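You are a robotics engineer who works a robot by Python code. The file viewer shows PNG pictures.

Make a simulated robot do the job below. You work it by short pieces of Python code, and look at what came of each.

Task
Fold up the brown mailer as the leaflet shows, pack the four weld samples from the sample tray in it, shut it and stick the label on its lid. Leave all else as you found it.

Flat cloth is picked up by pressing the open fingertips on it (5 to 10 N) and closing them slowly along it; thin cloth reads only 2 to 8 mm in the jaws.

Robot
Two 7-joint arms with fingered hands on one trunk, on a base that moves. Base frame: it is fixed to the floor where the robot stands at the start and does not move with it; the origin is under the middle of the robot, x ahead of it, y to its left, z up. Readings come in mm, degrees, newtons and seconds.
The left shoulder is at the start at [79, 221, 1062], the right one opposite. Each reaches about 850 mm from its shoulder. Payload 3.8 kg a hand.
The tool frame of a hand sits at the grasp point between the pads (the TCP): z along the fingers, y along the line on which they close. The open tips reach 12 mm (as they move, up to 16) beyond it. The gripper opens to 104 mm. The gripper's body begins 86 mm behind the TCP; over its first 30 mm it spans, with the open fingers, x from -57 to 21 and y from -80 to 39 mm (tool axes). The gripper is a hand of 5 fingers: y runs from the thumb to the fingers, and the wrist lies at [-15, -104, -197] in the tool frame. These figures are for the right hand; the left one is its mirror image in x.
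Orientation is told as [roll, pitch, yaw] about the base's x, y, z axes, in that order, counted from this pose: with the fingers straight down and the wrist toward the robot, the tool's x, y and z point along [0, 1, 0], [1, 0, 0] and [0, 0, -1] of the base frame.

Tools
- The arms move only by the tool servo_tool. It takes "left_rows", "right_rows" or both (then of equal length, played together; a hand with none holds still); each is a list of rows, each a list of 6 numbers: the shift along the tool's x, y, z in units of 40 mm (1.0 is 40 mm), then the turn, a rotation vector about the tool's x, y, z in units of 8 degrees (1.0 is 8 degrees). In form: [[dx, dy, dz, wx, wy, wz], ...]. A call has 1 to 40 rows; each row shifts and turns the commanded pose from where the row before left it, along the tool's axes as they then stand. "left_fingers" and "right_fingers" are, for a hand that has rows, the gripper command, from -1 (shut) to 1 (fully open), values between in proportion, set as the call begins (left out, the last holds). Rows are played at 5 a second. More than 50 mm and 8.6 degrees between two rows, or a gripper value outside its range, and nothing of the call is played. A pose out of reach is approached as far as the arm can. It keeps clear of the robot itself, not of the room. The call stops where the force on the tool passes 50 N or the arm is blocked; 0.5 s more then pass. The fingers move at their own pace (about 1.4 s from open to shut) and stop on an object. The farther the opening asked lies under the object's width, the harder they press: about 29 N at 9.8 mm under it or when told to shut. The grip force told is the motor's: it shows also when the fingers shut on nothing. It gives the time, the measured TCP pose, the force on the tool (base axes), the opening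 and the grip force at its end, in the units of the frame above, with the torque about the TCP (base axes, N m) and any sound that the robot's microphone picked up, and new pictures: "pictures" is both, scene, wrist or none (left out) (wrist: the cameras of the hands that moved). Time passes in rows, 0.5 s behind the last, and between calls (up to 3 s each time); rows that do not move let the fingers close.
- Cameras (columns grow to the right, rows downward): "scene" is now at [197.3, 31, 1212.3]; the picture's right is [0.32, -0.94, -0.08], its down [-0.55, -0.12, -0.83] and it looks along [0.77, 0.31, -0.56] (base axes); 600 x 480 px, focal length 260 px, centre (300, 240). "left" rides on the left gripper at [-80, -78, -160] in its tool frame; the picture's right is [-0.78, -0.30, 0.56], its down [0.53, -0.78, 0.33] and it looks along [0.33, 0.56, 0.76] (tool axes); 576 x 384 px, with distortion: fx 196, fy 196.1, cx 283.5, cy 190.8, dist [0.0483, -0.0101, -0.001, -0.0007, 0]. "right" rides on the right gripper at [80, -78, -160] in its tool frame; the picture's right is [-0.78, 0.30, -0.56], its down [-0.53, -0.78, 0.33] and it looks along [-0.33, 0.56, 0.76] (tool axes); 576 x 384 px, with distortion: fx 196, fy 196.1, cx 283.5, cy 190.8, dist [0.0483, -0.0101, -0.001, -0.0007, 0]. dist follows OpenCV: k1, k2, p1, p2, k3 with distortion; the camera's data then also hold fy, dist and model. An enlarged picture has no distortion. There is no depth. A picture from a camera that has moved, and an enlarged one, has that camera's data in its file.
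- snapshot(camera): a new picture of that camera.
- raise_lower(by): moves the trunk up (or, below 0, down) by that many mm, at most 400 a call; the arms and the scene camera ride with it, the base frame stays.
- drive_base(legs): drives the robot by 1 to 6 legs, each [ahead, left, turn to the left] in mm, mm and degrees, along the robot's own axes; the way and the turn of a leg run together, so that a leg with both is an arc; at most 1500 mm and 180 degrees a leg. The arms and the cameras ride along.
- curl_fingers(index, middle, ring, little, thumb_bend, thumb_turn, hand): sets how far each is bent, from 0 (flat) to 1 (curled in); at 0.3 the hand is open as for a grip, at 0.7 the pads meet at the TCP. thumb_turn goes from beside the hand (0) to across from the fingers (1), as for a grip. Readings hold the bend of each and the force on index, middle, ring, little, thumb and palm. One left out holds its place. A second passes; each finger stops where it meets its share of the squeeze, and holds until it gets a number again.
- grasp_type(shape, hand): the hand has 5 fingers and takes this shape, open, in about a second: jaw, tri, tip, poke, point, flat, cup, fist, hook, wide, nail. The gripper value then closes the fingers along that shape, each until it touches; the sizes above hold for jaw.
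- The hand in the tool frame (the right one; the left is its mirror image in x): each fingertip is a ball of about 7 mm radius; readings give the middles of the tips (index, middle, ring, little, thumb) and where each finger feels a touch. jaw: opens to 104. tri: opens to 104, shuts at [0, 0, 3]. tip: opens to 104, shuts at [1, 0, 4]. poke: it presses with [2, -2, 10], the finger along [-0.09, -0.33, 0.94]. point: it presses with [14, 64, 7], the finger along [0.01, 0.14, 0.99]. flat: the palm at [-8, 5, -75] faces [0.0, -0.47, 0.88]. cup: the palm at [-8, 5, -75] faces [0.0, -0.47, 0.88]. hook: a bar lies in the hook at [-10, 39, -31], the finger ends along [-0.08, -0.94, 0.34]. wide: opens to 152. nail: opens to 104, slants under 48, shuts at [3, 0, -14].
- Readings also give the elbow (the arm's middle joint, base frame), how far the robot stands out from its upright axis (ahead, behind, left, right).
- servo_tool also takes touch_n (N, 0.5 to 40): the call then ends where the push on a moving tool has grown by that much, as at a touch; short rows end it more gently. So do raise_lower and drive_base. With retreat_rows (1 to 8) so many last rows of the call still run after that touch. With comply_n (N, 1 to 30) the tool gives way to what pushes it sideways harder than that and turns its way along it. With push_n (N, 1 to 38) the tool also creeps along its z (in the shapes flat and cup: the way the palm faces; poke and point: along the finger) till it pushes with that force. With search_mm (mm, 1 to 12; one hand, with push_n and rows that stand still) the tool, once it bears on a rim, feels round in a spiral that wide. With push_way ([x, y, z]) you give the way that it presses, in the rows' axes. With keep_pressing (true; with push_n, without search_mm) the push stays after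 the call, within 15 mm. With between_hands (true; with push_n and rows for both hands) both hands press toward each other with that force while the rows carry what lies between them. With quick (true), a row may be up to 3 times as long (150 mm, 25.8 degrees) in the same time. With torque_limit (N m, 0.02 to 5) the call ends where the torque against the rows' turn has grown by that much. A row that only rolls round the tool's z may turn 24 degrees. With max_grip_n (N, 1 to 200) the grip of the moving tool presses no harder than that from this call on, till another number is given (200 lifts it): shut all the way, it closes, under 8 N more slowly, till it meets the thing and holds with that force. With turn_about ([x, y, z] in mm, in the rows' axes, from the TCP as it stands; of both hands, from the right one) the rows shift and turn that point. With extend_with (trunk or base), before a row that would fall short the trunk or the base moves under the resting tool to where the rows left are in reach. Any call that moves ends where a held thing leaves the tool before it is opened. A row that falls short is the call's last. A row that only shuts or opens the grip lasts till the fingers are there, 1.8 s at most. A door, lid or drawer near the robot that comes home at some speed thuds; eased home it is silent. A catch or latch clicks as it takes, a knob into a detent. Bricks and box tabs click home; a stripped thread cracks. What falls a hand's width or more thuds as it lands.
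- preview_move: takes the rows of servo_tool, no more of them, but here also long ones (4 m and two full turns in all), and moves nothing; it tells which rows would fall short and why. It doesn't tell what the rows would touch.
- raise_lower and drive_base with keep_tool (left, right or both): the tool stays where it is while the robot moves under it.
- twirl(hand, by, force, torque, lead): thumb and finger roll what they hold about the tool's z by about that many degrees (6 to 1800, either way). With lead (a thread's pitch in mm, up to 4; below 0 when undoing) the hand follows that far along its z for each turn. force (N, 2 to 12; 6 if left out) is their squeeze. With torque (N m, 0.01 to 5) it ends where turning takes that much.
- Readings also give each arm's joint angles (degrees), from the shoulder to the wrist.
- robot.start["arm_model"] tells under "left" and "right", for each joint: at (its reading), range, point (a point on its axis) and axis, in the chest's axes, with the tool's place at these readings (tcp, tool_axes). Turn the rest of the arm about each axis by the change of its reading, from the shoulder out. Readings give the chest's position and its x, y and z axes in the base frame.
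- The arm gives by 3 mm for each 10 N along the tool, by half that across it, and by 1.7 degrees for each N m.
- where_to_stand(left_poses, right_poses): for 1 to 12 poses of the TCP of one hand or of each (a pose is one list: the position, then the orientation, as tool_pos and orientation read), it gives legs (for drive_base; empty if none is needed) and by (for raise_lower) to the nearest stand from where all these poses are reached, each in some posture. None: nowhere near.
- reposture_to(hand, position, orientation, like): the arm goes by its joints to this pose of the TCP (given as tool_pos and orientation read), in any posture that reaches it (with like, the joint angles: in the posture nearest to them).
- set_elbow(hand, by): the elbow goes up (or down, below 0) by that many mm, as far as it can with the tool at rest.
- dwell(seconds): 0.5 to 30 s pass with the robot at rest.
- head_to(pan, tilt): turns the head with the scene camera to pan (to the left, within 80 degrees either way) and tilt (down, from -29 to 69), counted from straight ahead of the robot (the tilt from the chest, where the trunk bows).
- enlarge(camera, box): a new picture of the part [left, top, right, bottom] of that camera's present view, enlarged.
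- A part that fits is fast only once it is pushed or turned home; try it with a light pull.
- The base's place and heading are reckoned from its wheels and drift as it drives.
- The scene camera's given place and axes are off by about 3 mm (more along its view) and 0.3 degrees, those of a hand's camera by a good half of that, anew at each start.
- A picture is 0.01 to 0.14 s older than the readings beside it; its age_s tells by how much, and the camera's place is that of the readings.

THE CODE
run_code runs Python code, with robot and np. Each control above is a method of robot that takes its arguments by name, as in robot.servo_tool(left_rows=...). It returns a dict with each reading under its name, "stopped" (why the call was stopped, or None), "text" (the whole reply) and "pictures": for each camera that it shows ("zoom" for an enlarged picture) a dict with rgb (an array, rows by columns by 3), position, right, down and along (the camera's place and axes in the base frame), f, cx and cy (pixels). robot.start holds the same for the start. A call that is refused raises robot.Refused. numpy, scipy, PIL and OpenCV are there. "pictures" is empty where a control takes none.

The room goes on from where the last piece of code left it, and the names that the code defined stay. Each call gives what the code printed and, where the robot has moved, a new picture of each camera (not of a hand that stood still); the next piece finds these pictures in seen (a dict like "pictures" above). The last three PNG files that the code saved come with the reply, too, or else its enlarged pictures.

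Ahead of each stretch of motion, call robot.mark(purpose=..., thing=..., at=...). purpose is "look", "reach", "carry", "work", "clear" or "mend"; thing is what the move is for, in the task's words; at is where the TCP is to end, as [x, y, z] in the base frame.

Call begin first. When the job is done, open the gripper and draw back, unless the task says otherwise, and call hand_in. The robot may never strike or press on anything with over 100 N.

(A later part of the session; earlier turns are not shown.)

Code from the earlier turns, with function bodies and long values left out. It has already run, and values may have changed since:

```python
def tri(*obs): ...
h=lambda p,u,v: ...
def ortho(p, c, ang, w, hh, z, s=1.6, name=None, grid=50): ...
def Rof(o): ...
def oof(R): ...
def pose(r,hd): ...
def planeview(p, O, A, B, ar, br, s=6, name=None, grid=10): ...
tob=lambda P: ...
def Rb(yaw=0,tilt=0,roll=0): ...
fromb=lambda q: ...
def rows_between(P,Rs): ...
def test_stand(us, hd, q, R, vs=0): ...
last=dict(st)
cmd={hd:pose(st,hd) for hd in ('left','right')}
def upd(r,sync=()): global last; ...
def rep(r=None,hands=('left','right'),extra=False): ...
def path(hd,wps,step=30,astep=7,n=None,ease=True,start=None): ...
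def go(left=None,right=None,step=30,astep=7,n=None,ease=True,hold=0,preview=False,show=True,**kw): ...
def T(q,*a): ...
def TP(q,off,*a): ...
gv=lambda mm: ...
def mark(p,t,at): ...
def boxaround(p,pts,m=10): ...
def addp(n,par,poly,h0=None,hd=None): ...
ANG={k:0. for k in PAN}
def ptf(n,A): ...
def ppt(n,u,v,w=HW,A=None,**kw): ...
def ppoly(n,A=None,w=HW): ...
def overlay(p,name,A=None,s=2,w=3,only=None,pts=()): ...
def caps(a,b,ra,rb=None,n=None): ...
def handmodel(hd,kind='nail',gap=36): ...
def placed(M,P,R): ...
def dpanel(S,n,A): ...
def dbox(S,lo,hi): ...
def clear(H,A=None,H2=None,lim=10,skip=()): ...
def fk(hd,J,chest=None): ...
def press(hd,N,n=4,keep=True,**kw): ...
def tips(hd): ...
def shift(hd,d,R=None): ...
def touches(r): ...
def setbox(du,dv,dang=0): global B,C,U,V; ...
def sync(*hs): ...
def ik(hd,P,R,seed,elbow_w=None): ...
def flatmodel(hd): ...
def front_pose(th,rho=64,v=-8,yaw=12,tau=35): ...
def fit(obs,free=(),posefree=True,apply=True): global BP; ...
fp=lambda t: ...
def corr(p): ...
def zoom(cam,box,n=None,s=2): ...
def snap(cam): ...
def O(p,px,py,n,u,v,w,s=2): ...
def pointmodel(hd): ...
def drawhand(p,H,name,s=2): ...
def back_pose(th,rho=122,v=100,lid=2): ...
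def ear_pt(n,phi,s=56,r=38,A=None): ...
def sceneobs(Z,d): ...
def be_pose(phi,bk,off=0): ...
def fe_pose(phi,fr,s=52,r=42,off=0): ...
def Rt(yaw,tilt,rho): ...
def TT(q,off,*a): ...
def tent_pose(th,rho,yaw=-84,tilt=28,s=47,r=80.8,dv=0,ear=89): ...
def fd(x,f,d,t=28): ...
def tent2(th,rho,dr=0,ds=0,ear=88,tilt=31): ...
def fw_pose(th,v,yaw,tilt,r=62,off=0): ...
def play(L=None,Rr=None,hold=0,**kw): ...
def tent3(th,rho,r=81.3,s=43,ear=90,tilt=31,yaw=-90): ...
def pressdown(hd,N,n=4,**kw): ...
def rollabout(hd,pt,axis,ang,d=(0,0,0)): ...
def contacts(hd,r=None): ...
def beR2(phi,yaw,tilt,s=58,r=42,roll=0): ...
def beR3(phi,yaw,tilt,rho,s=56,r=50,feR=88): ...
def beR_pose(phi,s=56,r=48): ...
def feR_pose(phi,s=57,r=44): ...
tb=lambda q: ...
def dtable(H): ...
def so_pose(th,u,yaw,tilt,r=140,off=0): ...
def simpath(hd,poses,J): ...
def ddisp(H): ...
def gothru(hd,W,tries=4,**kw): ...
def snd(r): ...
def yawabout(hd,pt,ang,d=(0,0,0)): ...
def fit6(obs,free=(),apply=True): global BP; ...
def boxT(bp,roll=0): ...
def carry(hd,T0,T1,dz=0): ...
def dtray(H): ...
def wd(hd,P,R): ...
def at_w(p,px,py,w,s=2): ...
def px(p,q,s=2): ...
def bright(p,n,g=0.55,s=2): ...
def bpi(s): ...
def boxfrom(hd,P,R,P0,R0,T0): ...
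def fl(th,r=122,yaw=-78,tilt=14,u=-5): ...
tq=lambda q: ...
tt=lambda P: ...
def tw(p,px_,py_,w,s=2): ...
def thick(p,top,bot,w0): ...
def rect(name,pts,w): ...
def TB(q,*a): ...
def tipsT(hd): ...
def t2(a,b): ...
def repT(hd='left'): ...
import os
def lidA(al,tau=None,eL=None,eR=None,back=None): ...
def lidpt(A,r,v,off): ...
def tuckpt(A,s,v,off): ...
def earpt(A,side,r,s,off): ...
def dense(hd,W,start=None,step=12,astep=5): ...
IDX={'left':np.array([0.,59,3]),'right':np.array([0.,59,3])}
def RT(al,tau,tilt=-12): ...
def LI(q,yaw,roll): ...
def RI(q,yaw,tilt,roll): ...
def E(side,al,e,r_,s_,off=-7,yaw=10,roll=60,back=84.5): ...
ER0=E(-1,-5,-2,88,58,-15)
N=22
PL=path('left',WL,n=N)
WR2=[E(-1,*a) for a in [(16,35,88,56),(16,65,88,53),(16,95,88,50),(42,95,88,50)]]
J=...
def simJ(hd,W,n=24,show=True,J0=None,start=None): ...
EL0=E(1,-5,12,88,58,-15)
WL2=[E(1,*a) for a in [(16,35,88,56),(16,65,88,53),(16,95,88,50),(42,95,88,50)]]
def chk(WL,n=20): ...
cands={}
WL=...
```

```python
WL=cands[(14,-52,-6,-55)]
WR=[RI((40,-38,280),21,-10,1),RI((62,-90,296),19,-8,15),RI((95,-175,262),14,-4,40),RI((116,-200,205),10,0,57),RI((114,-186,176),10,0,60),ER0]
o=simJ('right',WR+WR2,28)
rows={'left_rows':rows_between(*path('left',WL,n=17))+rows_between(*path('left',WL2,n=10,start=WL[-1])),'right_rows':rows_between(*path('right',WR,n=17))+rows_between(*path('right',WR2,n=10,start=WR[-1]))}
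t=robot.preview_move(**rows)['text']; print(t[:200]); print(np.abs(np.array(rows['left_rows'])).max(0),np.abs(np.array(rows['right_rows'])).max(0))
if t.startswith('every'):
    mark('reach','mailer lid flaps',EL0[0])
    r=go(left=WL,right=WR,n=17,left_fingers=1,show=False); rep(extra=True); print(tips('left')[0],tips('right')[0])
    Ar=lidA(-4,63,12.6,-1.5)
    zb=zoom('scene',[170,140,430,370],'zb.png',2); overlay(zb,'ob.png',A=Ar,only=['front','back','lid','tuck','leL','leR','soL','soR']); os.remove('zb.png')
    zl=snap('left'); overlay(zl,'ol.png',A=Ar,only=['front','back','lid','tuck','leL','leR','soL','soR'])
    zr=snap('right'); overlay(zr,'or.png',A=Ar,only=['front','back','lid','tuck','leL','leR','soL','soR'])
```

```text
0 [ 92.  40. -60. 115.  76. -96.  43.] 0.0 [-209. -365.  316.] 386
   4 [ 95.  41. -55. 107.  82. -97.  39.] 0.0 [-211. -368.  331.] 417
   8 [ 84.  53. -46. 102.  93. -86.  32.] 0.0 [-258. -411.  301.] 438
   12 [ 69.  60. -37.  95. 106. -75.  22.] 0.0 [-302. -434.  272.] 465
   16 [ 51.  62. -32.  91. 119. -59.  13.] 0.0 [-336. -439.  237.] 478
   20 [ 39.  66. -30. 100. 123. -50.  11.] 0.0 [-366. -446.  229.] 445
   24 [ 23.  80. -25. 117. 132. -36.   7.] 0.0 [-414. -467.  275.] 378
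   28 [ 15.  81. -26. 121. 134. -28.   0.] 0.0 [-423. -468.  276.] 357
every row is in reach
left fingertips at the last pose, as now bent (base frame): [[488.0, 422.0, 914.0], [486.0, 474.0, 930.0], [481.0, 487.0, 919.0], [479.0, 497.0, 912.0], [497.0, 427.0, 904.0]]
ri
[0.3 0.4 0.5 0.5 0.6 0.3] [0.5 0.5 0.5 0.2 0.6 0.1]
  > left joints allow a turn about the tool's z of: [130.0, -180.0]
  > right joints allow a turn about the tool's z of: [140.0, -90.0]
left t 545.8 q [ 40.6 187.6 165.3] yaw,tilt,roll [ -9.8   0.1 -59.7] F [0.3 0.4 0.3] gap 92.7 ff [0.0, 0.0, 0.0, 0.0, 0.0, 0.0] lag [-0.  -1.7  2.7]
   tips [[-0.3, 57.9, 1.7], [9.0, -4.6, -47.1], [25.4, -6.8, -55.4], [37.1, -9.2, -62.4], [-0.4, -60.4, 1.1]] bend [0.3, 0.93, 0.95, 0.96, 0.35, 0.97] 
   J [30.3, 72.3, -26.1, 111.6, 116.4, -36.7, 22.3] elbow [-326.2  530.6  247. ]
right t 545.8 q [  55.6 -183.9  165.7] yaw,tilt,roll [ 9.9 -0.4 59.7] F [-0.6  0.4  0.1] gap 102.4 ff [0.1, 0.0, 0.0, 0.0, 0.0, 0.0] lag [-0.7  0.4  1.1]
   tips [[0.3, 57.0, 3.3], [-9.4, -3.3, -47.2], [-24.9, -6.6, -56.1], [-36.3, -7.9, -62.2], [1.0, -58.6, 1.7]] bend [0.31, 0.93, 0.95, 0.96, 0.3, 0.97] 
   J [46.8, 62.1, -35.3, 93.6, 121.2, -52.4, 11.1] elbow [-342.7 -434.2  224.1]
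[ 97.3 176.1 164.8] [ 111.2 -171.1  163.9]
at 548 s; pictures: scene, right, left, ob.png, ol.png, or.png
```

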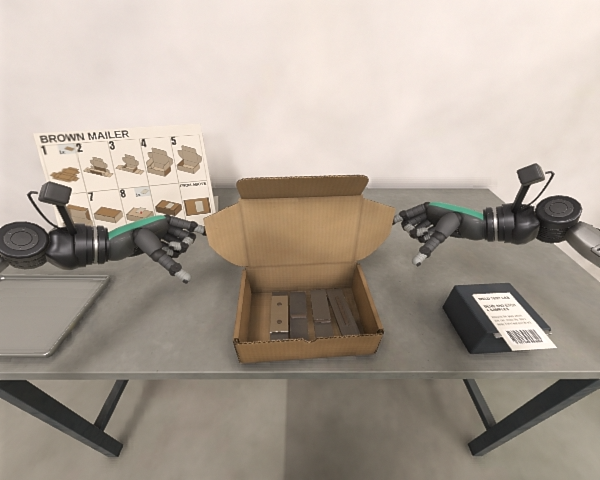

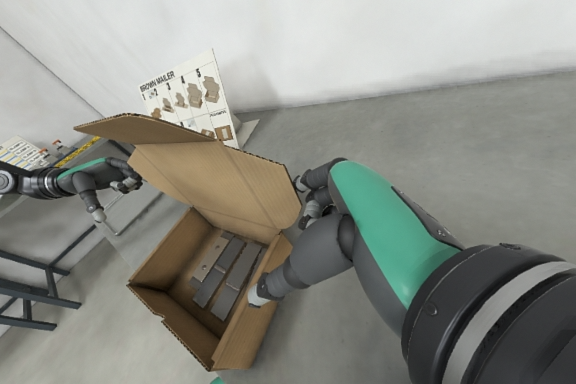

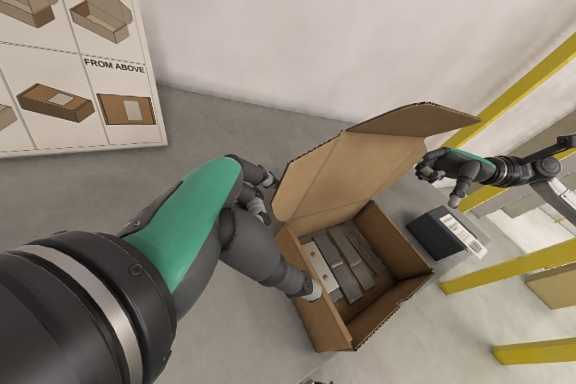

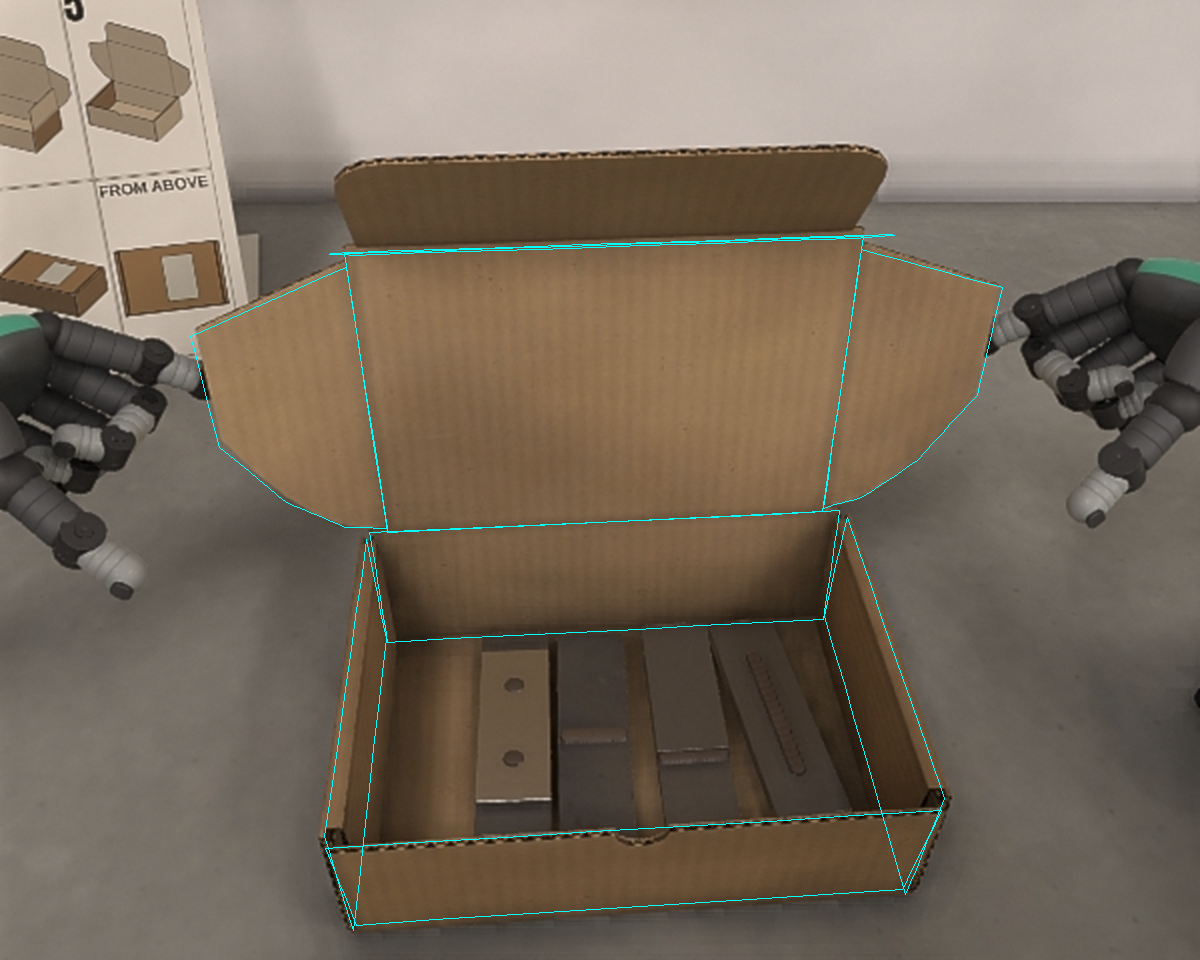

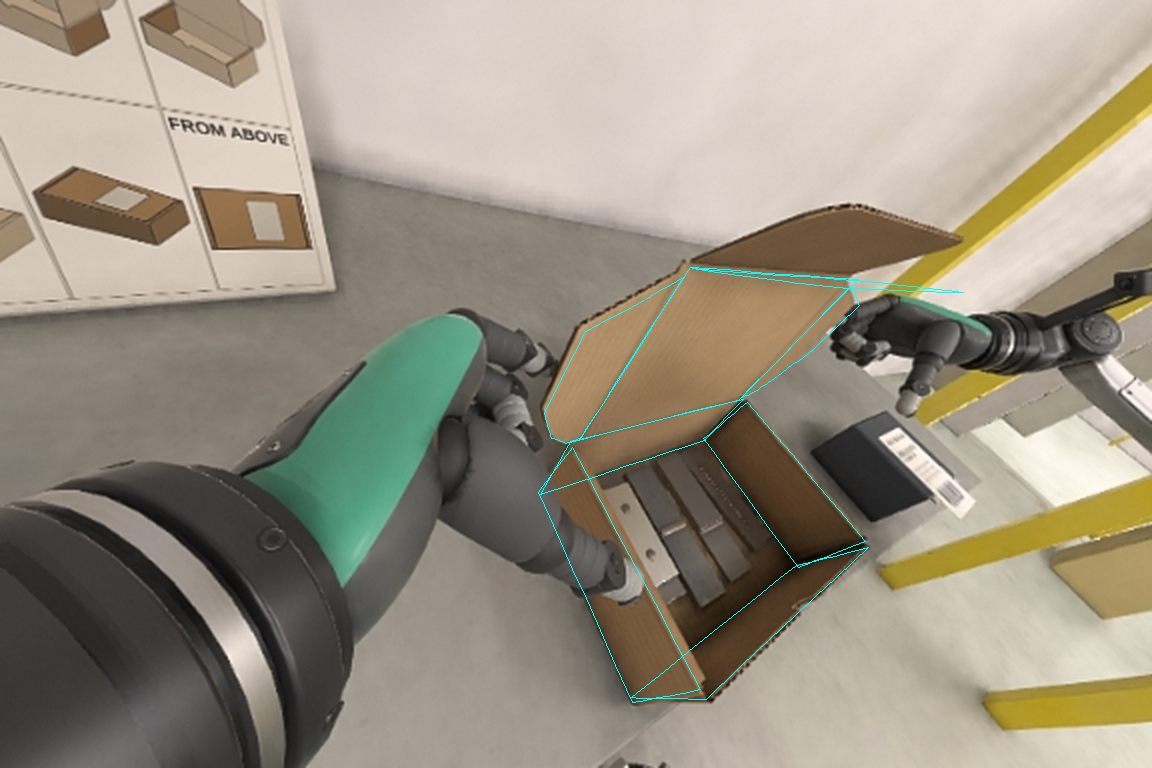

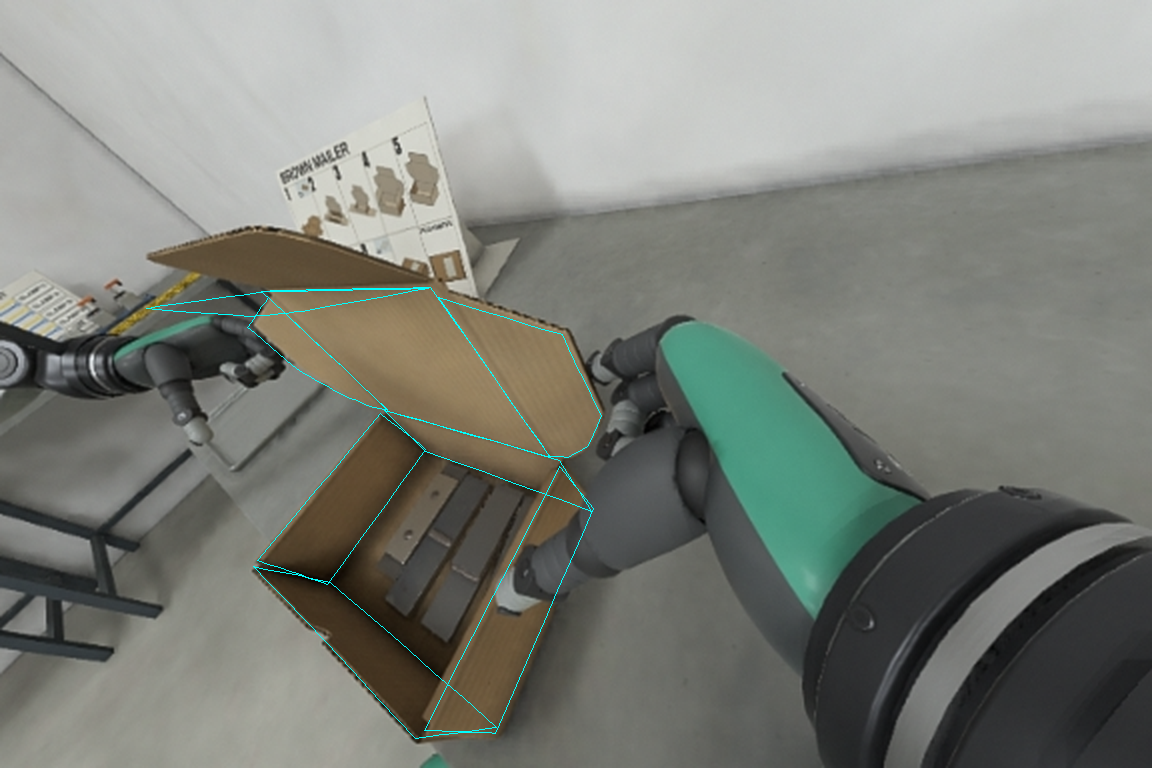

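```python
obs=[(zb,372,160,2,'tuck',388.3,91.4,1.5),(zb,850,145,2,'tuck',388.3,-91.4,1.5),(zl,848,206,2,'tuck',388.3,91.4,1.5),(zl,962,239,2,'tuck',388.3,-91.4,1.5),
(zr,250,228,2,'tuck',388.3,-91.4,1.5),(zr,148,257,2,'tuck',388.3,91.4,1.5),
(zb,345,247,2,'lid',316.3,113.2,1.5),(zb,863,229,2,'lid',316.3,-113.2,1.5),(zl,688,260,2,'lid',316.3,113.2,1.5),(zr,440,282,2,'lid',316.3,-113.2,1.5),
(zb,195,329,2,'leL',287,182.7,1.5),(zb,1002,286,2,'leR',287,-182.7,1.5),(zl,580,326,2,'leL',287,182.7,1.5),(zr,568,329,2,'leR',287,-182.7,1.5),
(zb,350,930,2,'base',-80.4,124.6,0),(zb,912,893,2,'base',-80.4,-124.6,0)]
ANG['tuck']=38
fit(obs,free=('lid','tuck','leL','leR'),apply=False)
```

```text
pose [-95.5 -17.5   3.6] {'lid': np.float64(-0.6), 'tuck': np.float64(40.9), 'leL': np.float64(13.2), 'leR': np.float64(0.7)} res [0.7 1.9 2.5 1.4 0.9 2.3 1.1 1.1 2.7 1.6 0.2 1.1 0.7 0.8 1.1 1.2]
at 548 s; pictures: none, as the robot has not moved
```

```python
BP=[-95.5,-17.3,3.6]; setbox(*BP); ANG.update(lid=-0.6,tuck=41,leL=13.2,leR=0.7)
def E(side,al,e,r_,s_,off=-7,yaw=10,roll=60,back=84.5):
    A=lidA(al,41,e,e,back); hd='left' if side>0 else 'right'
    return TT(earpt(A,side,r_,s_,off),IDX[hd],-side*yaw,0,-side*roll)
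WL=[E(1,-3,15,78,58),E(1,4,28,76,57),E(1,8,43,76,55.5),E(1,8,60,76,54)]
WR=[E(-1,-4,0,80,58,-9),E(-1,2,1,77,58,-9),E(-1,7,2,76,58,-8),E(-1,8,6,76,58)]
mark('work','mailer lid flaps',E(1,40,95,76,50)[0])
r=go(left=WL,right=WR,step=10,show=False); rep(); print(tips('left')[0],tips('right')[0],contacts('left'),contacts('right'))
def look(A,box=[170,140,430,370]):
    global zb,zl,zr
    o=['front','back','lid','tuck','leL','leR','soL','soR']
    zb=zoom('scene',box); overlay(zb,'ob.png',A=A,only=o)
    zl=zoom('left',[190,60,520,370]); overlay(zl,'ol.png',A=A,only=o)
    zr=zoom('right',[56,60,386,370]); overlay(zr,'or.png',A=A,only=o)
look(lidA(8,41,58,5))
```

```text
> left joints allow a turn about the tool's z of: [0.0, 0.0]
  > right joints allow a turn about the tool's z of: [150.0, -100.0]
left t 550.4 q [-22.7 161.9 147.2] yaw,tilt,roll [ -9.7   0.3 -59.8] F [0.4 2.1 1.5] gap 95.4 ff [2.1, 0.0, 0.1, 0.0, 0.0, 0.0] lag [-0.4 -2.9  2.6]
right t 550.4 q [  21.5 -183.6  155.3] yaw,tilt,roll [ 9.7 -0.2 59.8] F [ 1.  -1.3  0.4] gap 103.7 ff [0.6, 0.1, 0.1, 0.1, 0.0, 0.0] lag [-1.  -0.9  0.7]
[ 32.  150.  146.1] [  78.6 -172.2  154.3] {'index': array([ 29.2, 145.3, 145.3])} {'index': array([  67.9, -182.2,  162. ])}
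at 552 s; pictures: scene, right, left, ob.png, ol.png, or.png
```

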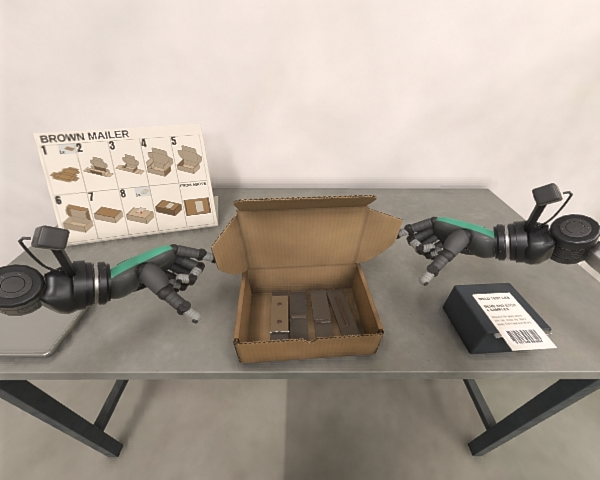

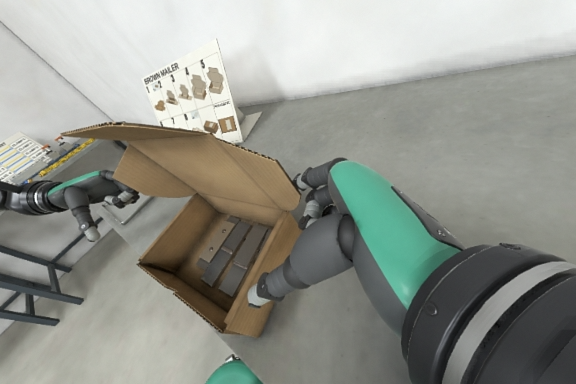

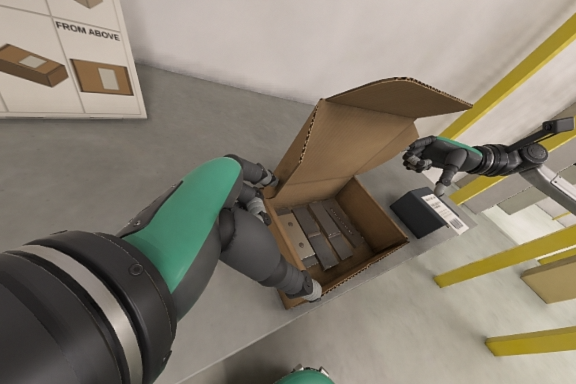

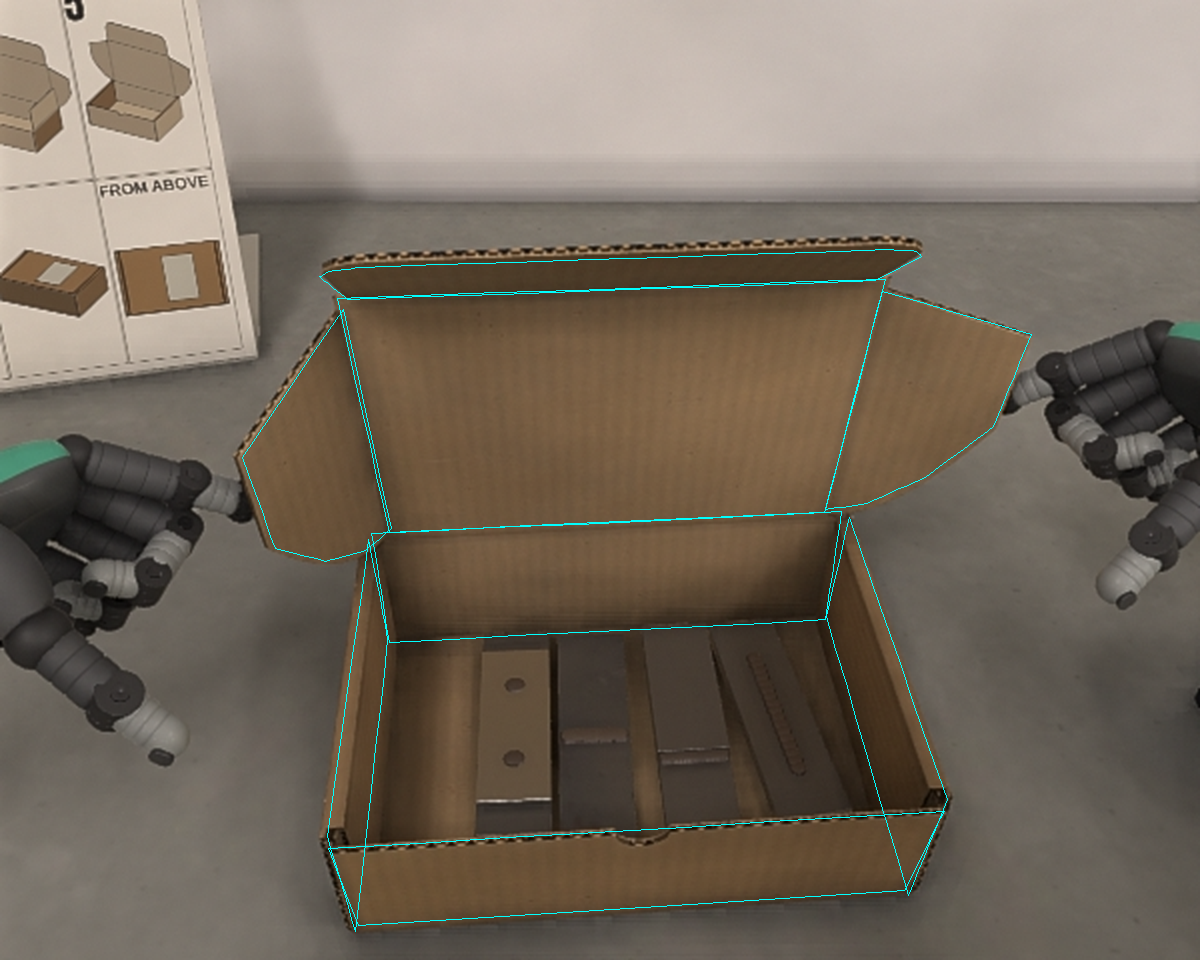

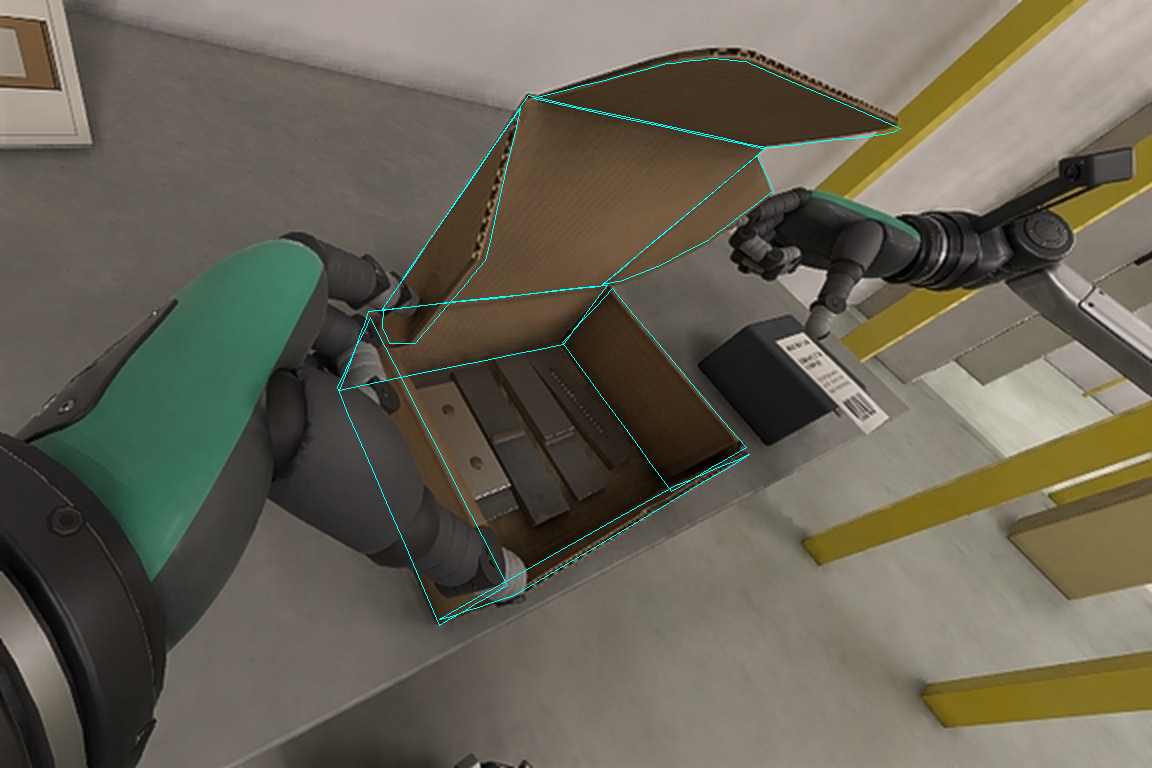

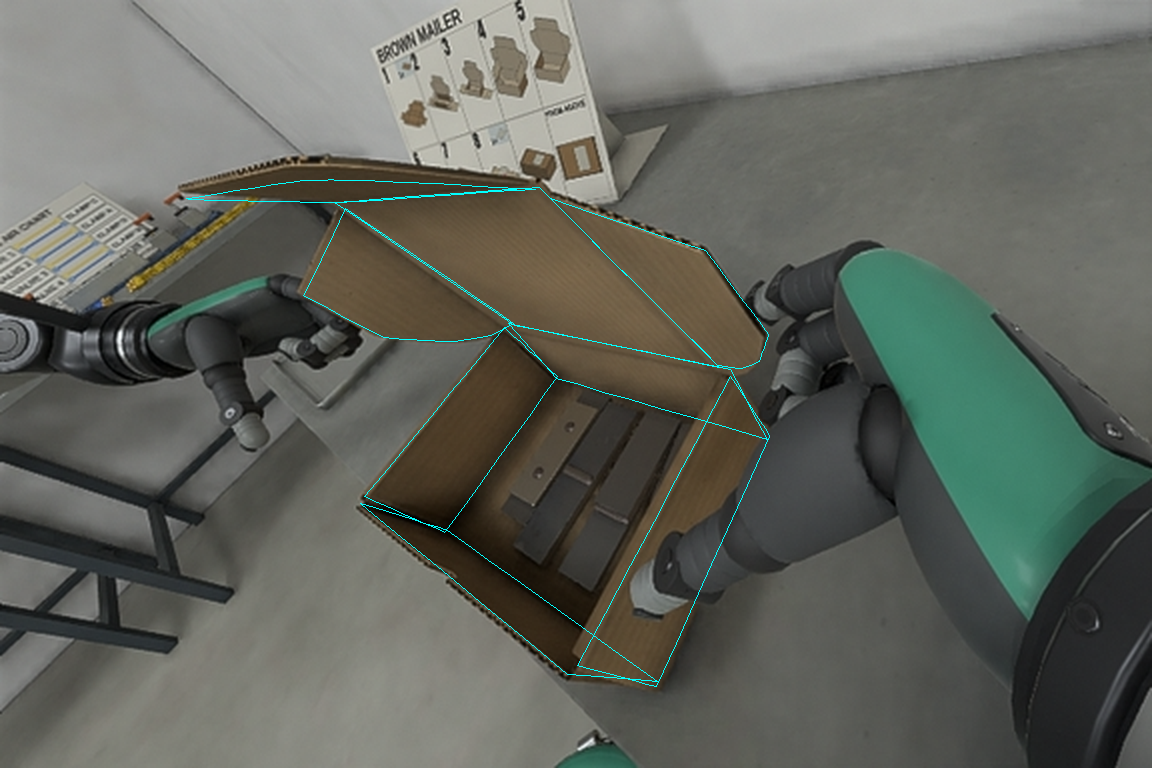

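```python
print(last['left_joint angles'])
WL=[E(1,8,72,76,53),E(1,8,84,76,52),E(1,8,94,76,51),E(1,8,96,76,51),E(1,8,96,76,51)]
WR=[E(-1,8,16,76,58),E(-1,8,28,76,57),E(-1,8,42,76,56),E(-1,8,56,76,54.5),E(-1,8,68,76,53.5)]
def rowsync(WL,WR):
    """one row per via point, both hands in step"""
    out={}
    for hd,W in (('left',WL),('right',WR)):
        P=np.array([cmd[hd][0]]+[w[0] for w in W]); R=np.array([cmd[hd][1]]+[w[1] for w in W]); out[hd+'_rows']=rows_between(P,R)
    return out
def step2(WL,WR,**kw):
    rows=rowsync(WL,WR); t=robot.preview_move(**rows)['text']
    if not t.startswith('every'): print(t[:400]); return None
    r=upd(robot.servo_tool(**rows,**kw))
    for hd,W in (('left',WL),('right',WR)): cmd[hd]=pose(last,hd) if r['stopped'] else W[-1]
    rep(); print(tips('left')[0],tips('right')[0],contacts('left'),contacts('right'),snd(r)); return r
r=step2(WL,WR)
look(lidA(8,39,93,64))
```

```text
[14.9, 84.8, -21.8, 125.9, 123.0, -20.9, 18.9]
  > left joints allow a turn about the tool's z of: [0.0, 0.0]
  > right joints allow a turn about the tool's z of: [180.0, -130.0]
left t 553.1 q [-31.6 130.5 146.5] yaw,tilt,roll [ -9.8   0.3 -59.8] F [1.  1.3 0. ] gap 90.2 ff [1.9, 0.0, 0.1, 0.1, 0.0, 0.1] lag [ 0.3 -2.8  2.2]
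right t 553.1 q [ -25.6 -153.5  148.8] yaw,tilt,roll [ 9.6 -0.3 59.6] F [ 0.6 -1.9 -0.2] gap 97.5 ff [2.3, 0.1, 0.0, 0.0, 0.0, 0.0] lag [-1.2  1.   0.5]
[ 16.8 117.8 145.2] [  30.4 -141.2  147.1] {'index': array([ 21.6, 110.2, 144.6])} {'index': array([  28.5, -137. ,  145.9])} []
at 555 s; pictures: scene, right, left, ob.png, ol.png, or.png
```

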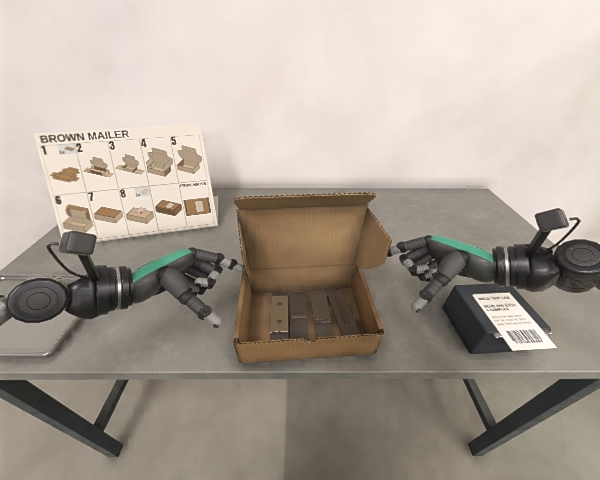

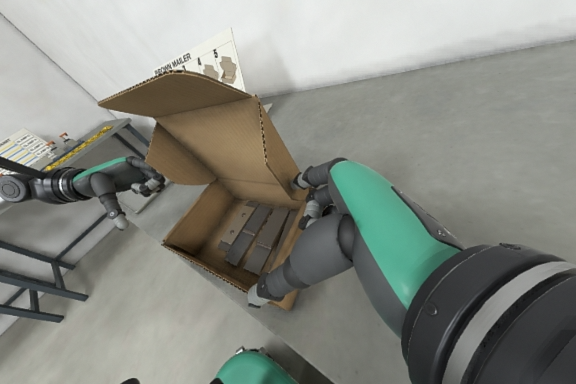

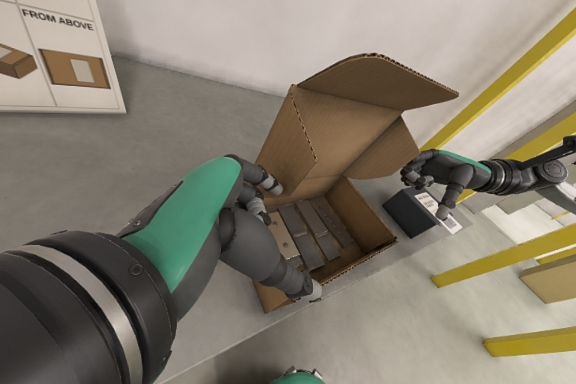

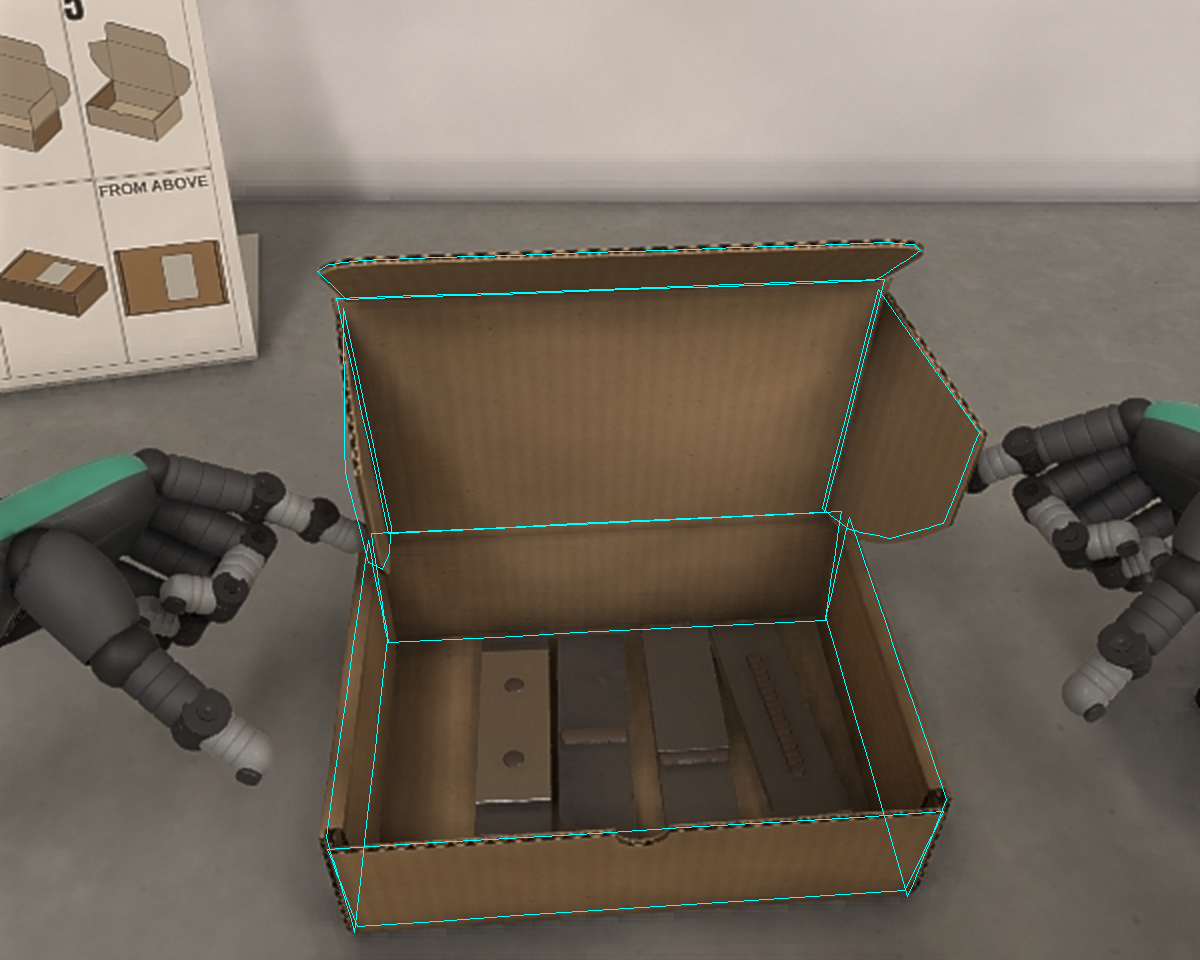

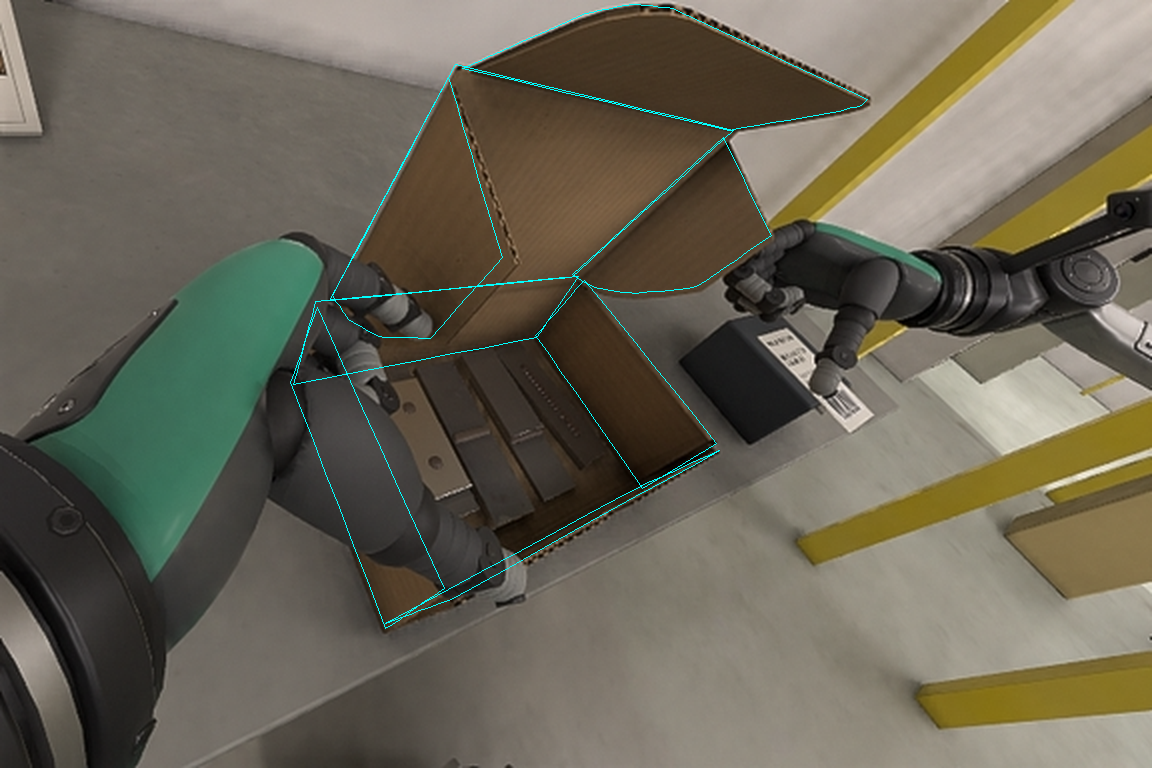

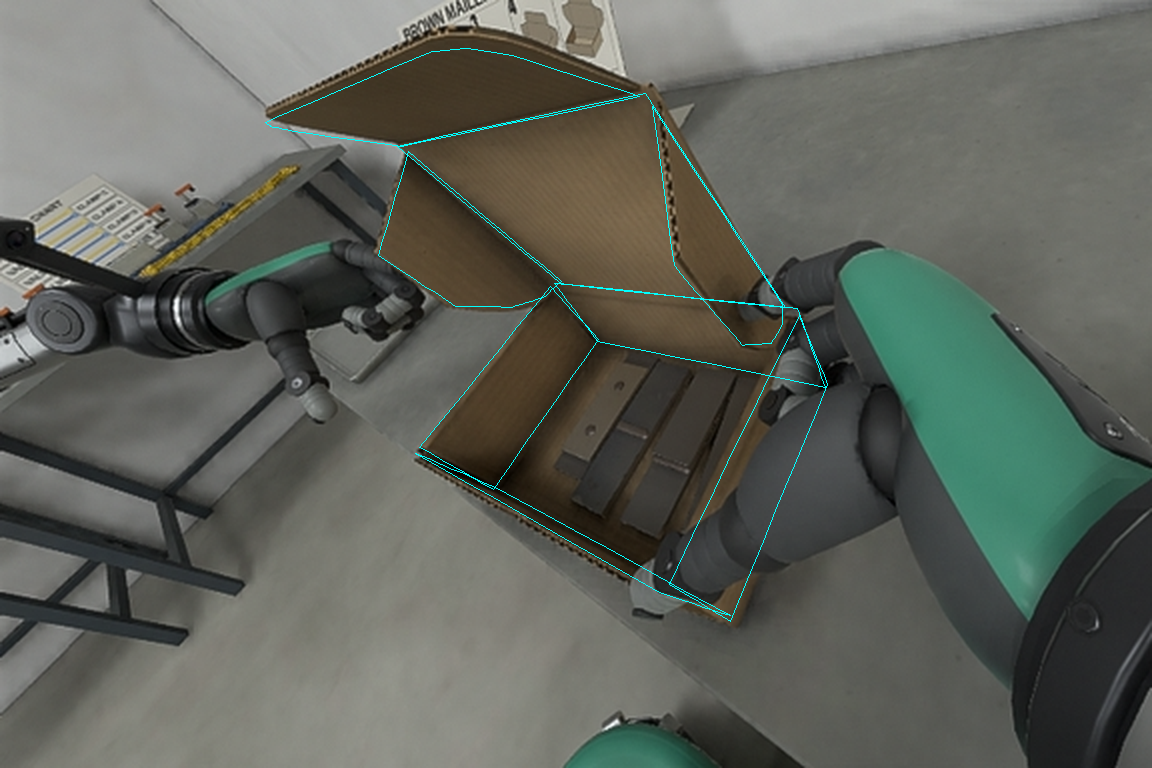

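```python
WL=[E(1,8,96,76,50),E(1,9,96,76,49),E(1,11,96,76,48),E(1,16,96,76,47),E(1,22,96,76,47),E(1,28,96,76,47)]
WR=[E(-1,8,80,76,52),E(-1,9,91,76,50),E(-1,11,97,76,48),E(-1,16,97,76,47),E(-1,22,97,76,47),E(-1,28,97,76,47)]
r=step2(WL,WR)
look(lidA(27,39,95,95))
```

```text
> left joints allow a turn about the tool's z of: [0.0, 0.0]
  > right joints allow a turn about the tool's z of: [160.0, -170.0]
left t 559.4 q [-47.7 128.4 124.9] yaw,tilt,roll [-10.1   0.2 -59.8] F [ 1.   0.  -0.2] gap 97.8 ff [0.0, 0.0, 0.0, 0.1, 0.0, 0.0] lag [ 0.3 -0.4  0.5]
right t 559.4 q [ -45.6 -128.1  123.1] yaw,tilt,roll [ 9.9 -0.3 59.7] F [-0.3 -0.3 -0.8] gap 95.2 ff [0.0, 0.1, 0.1, 0.0, 0.0, 0.0] lag [-1.8  0.9  2.3]
[  8.9 116.  124.1] [   8.4 -115.2  120.8] {} {} []
at 561 s; pictures: scene, right, left, ob.png, ol.png, or.png
```

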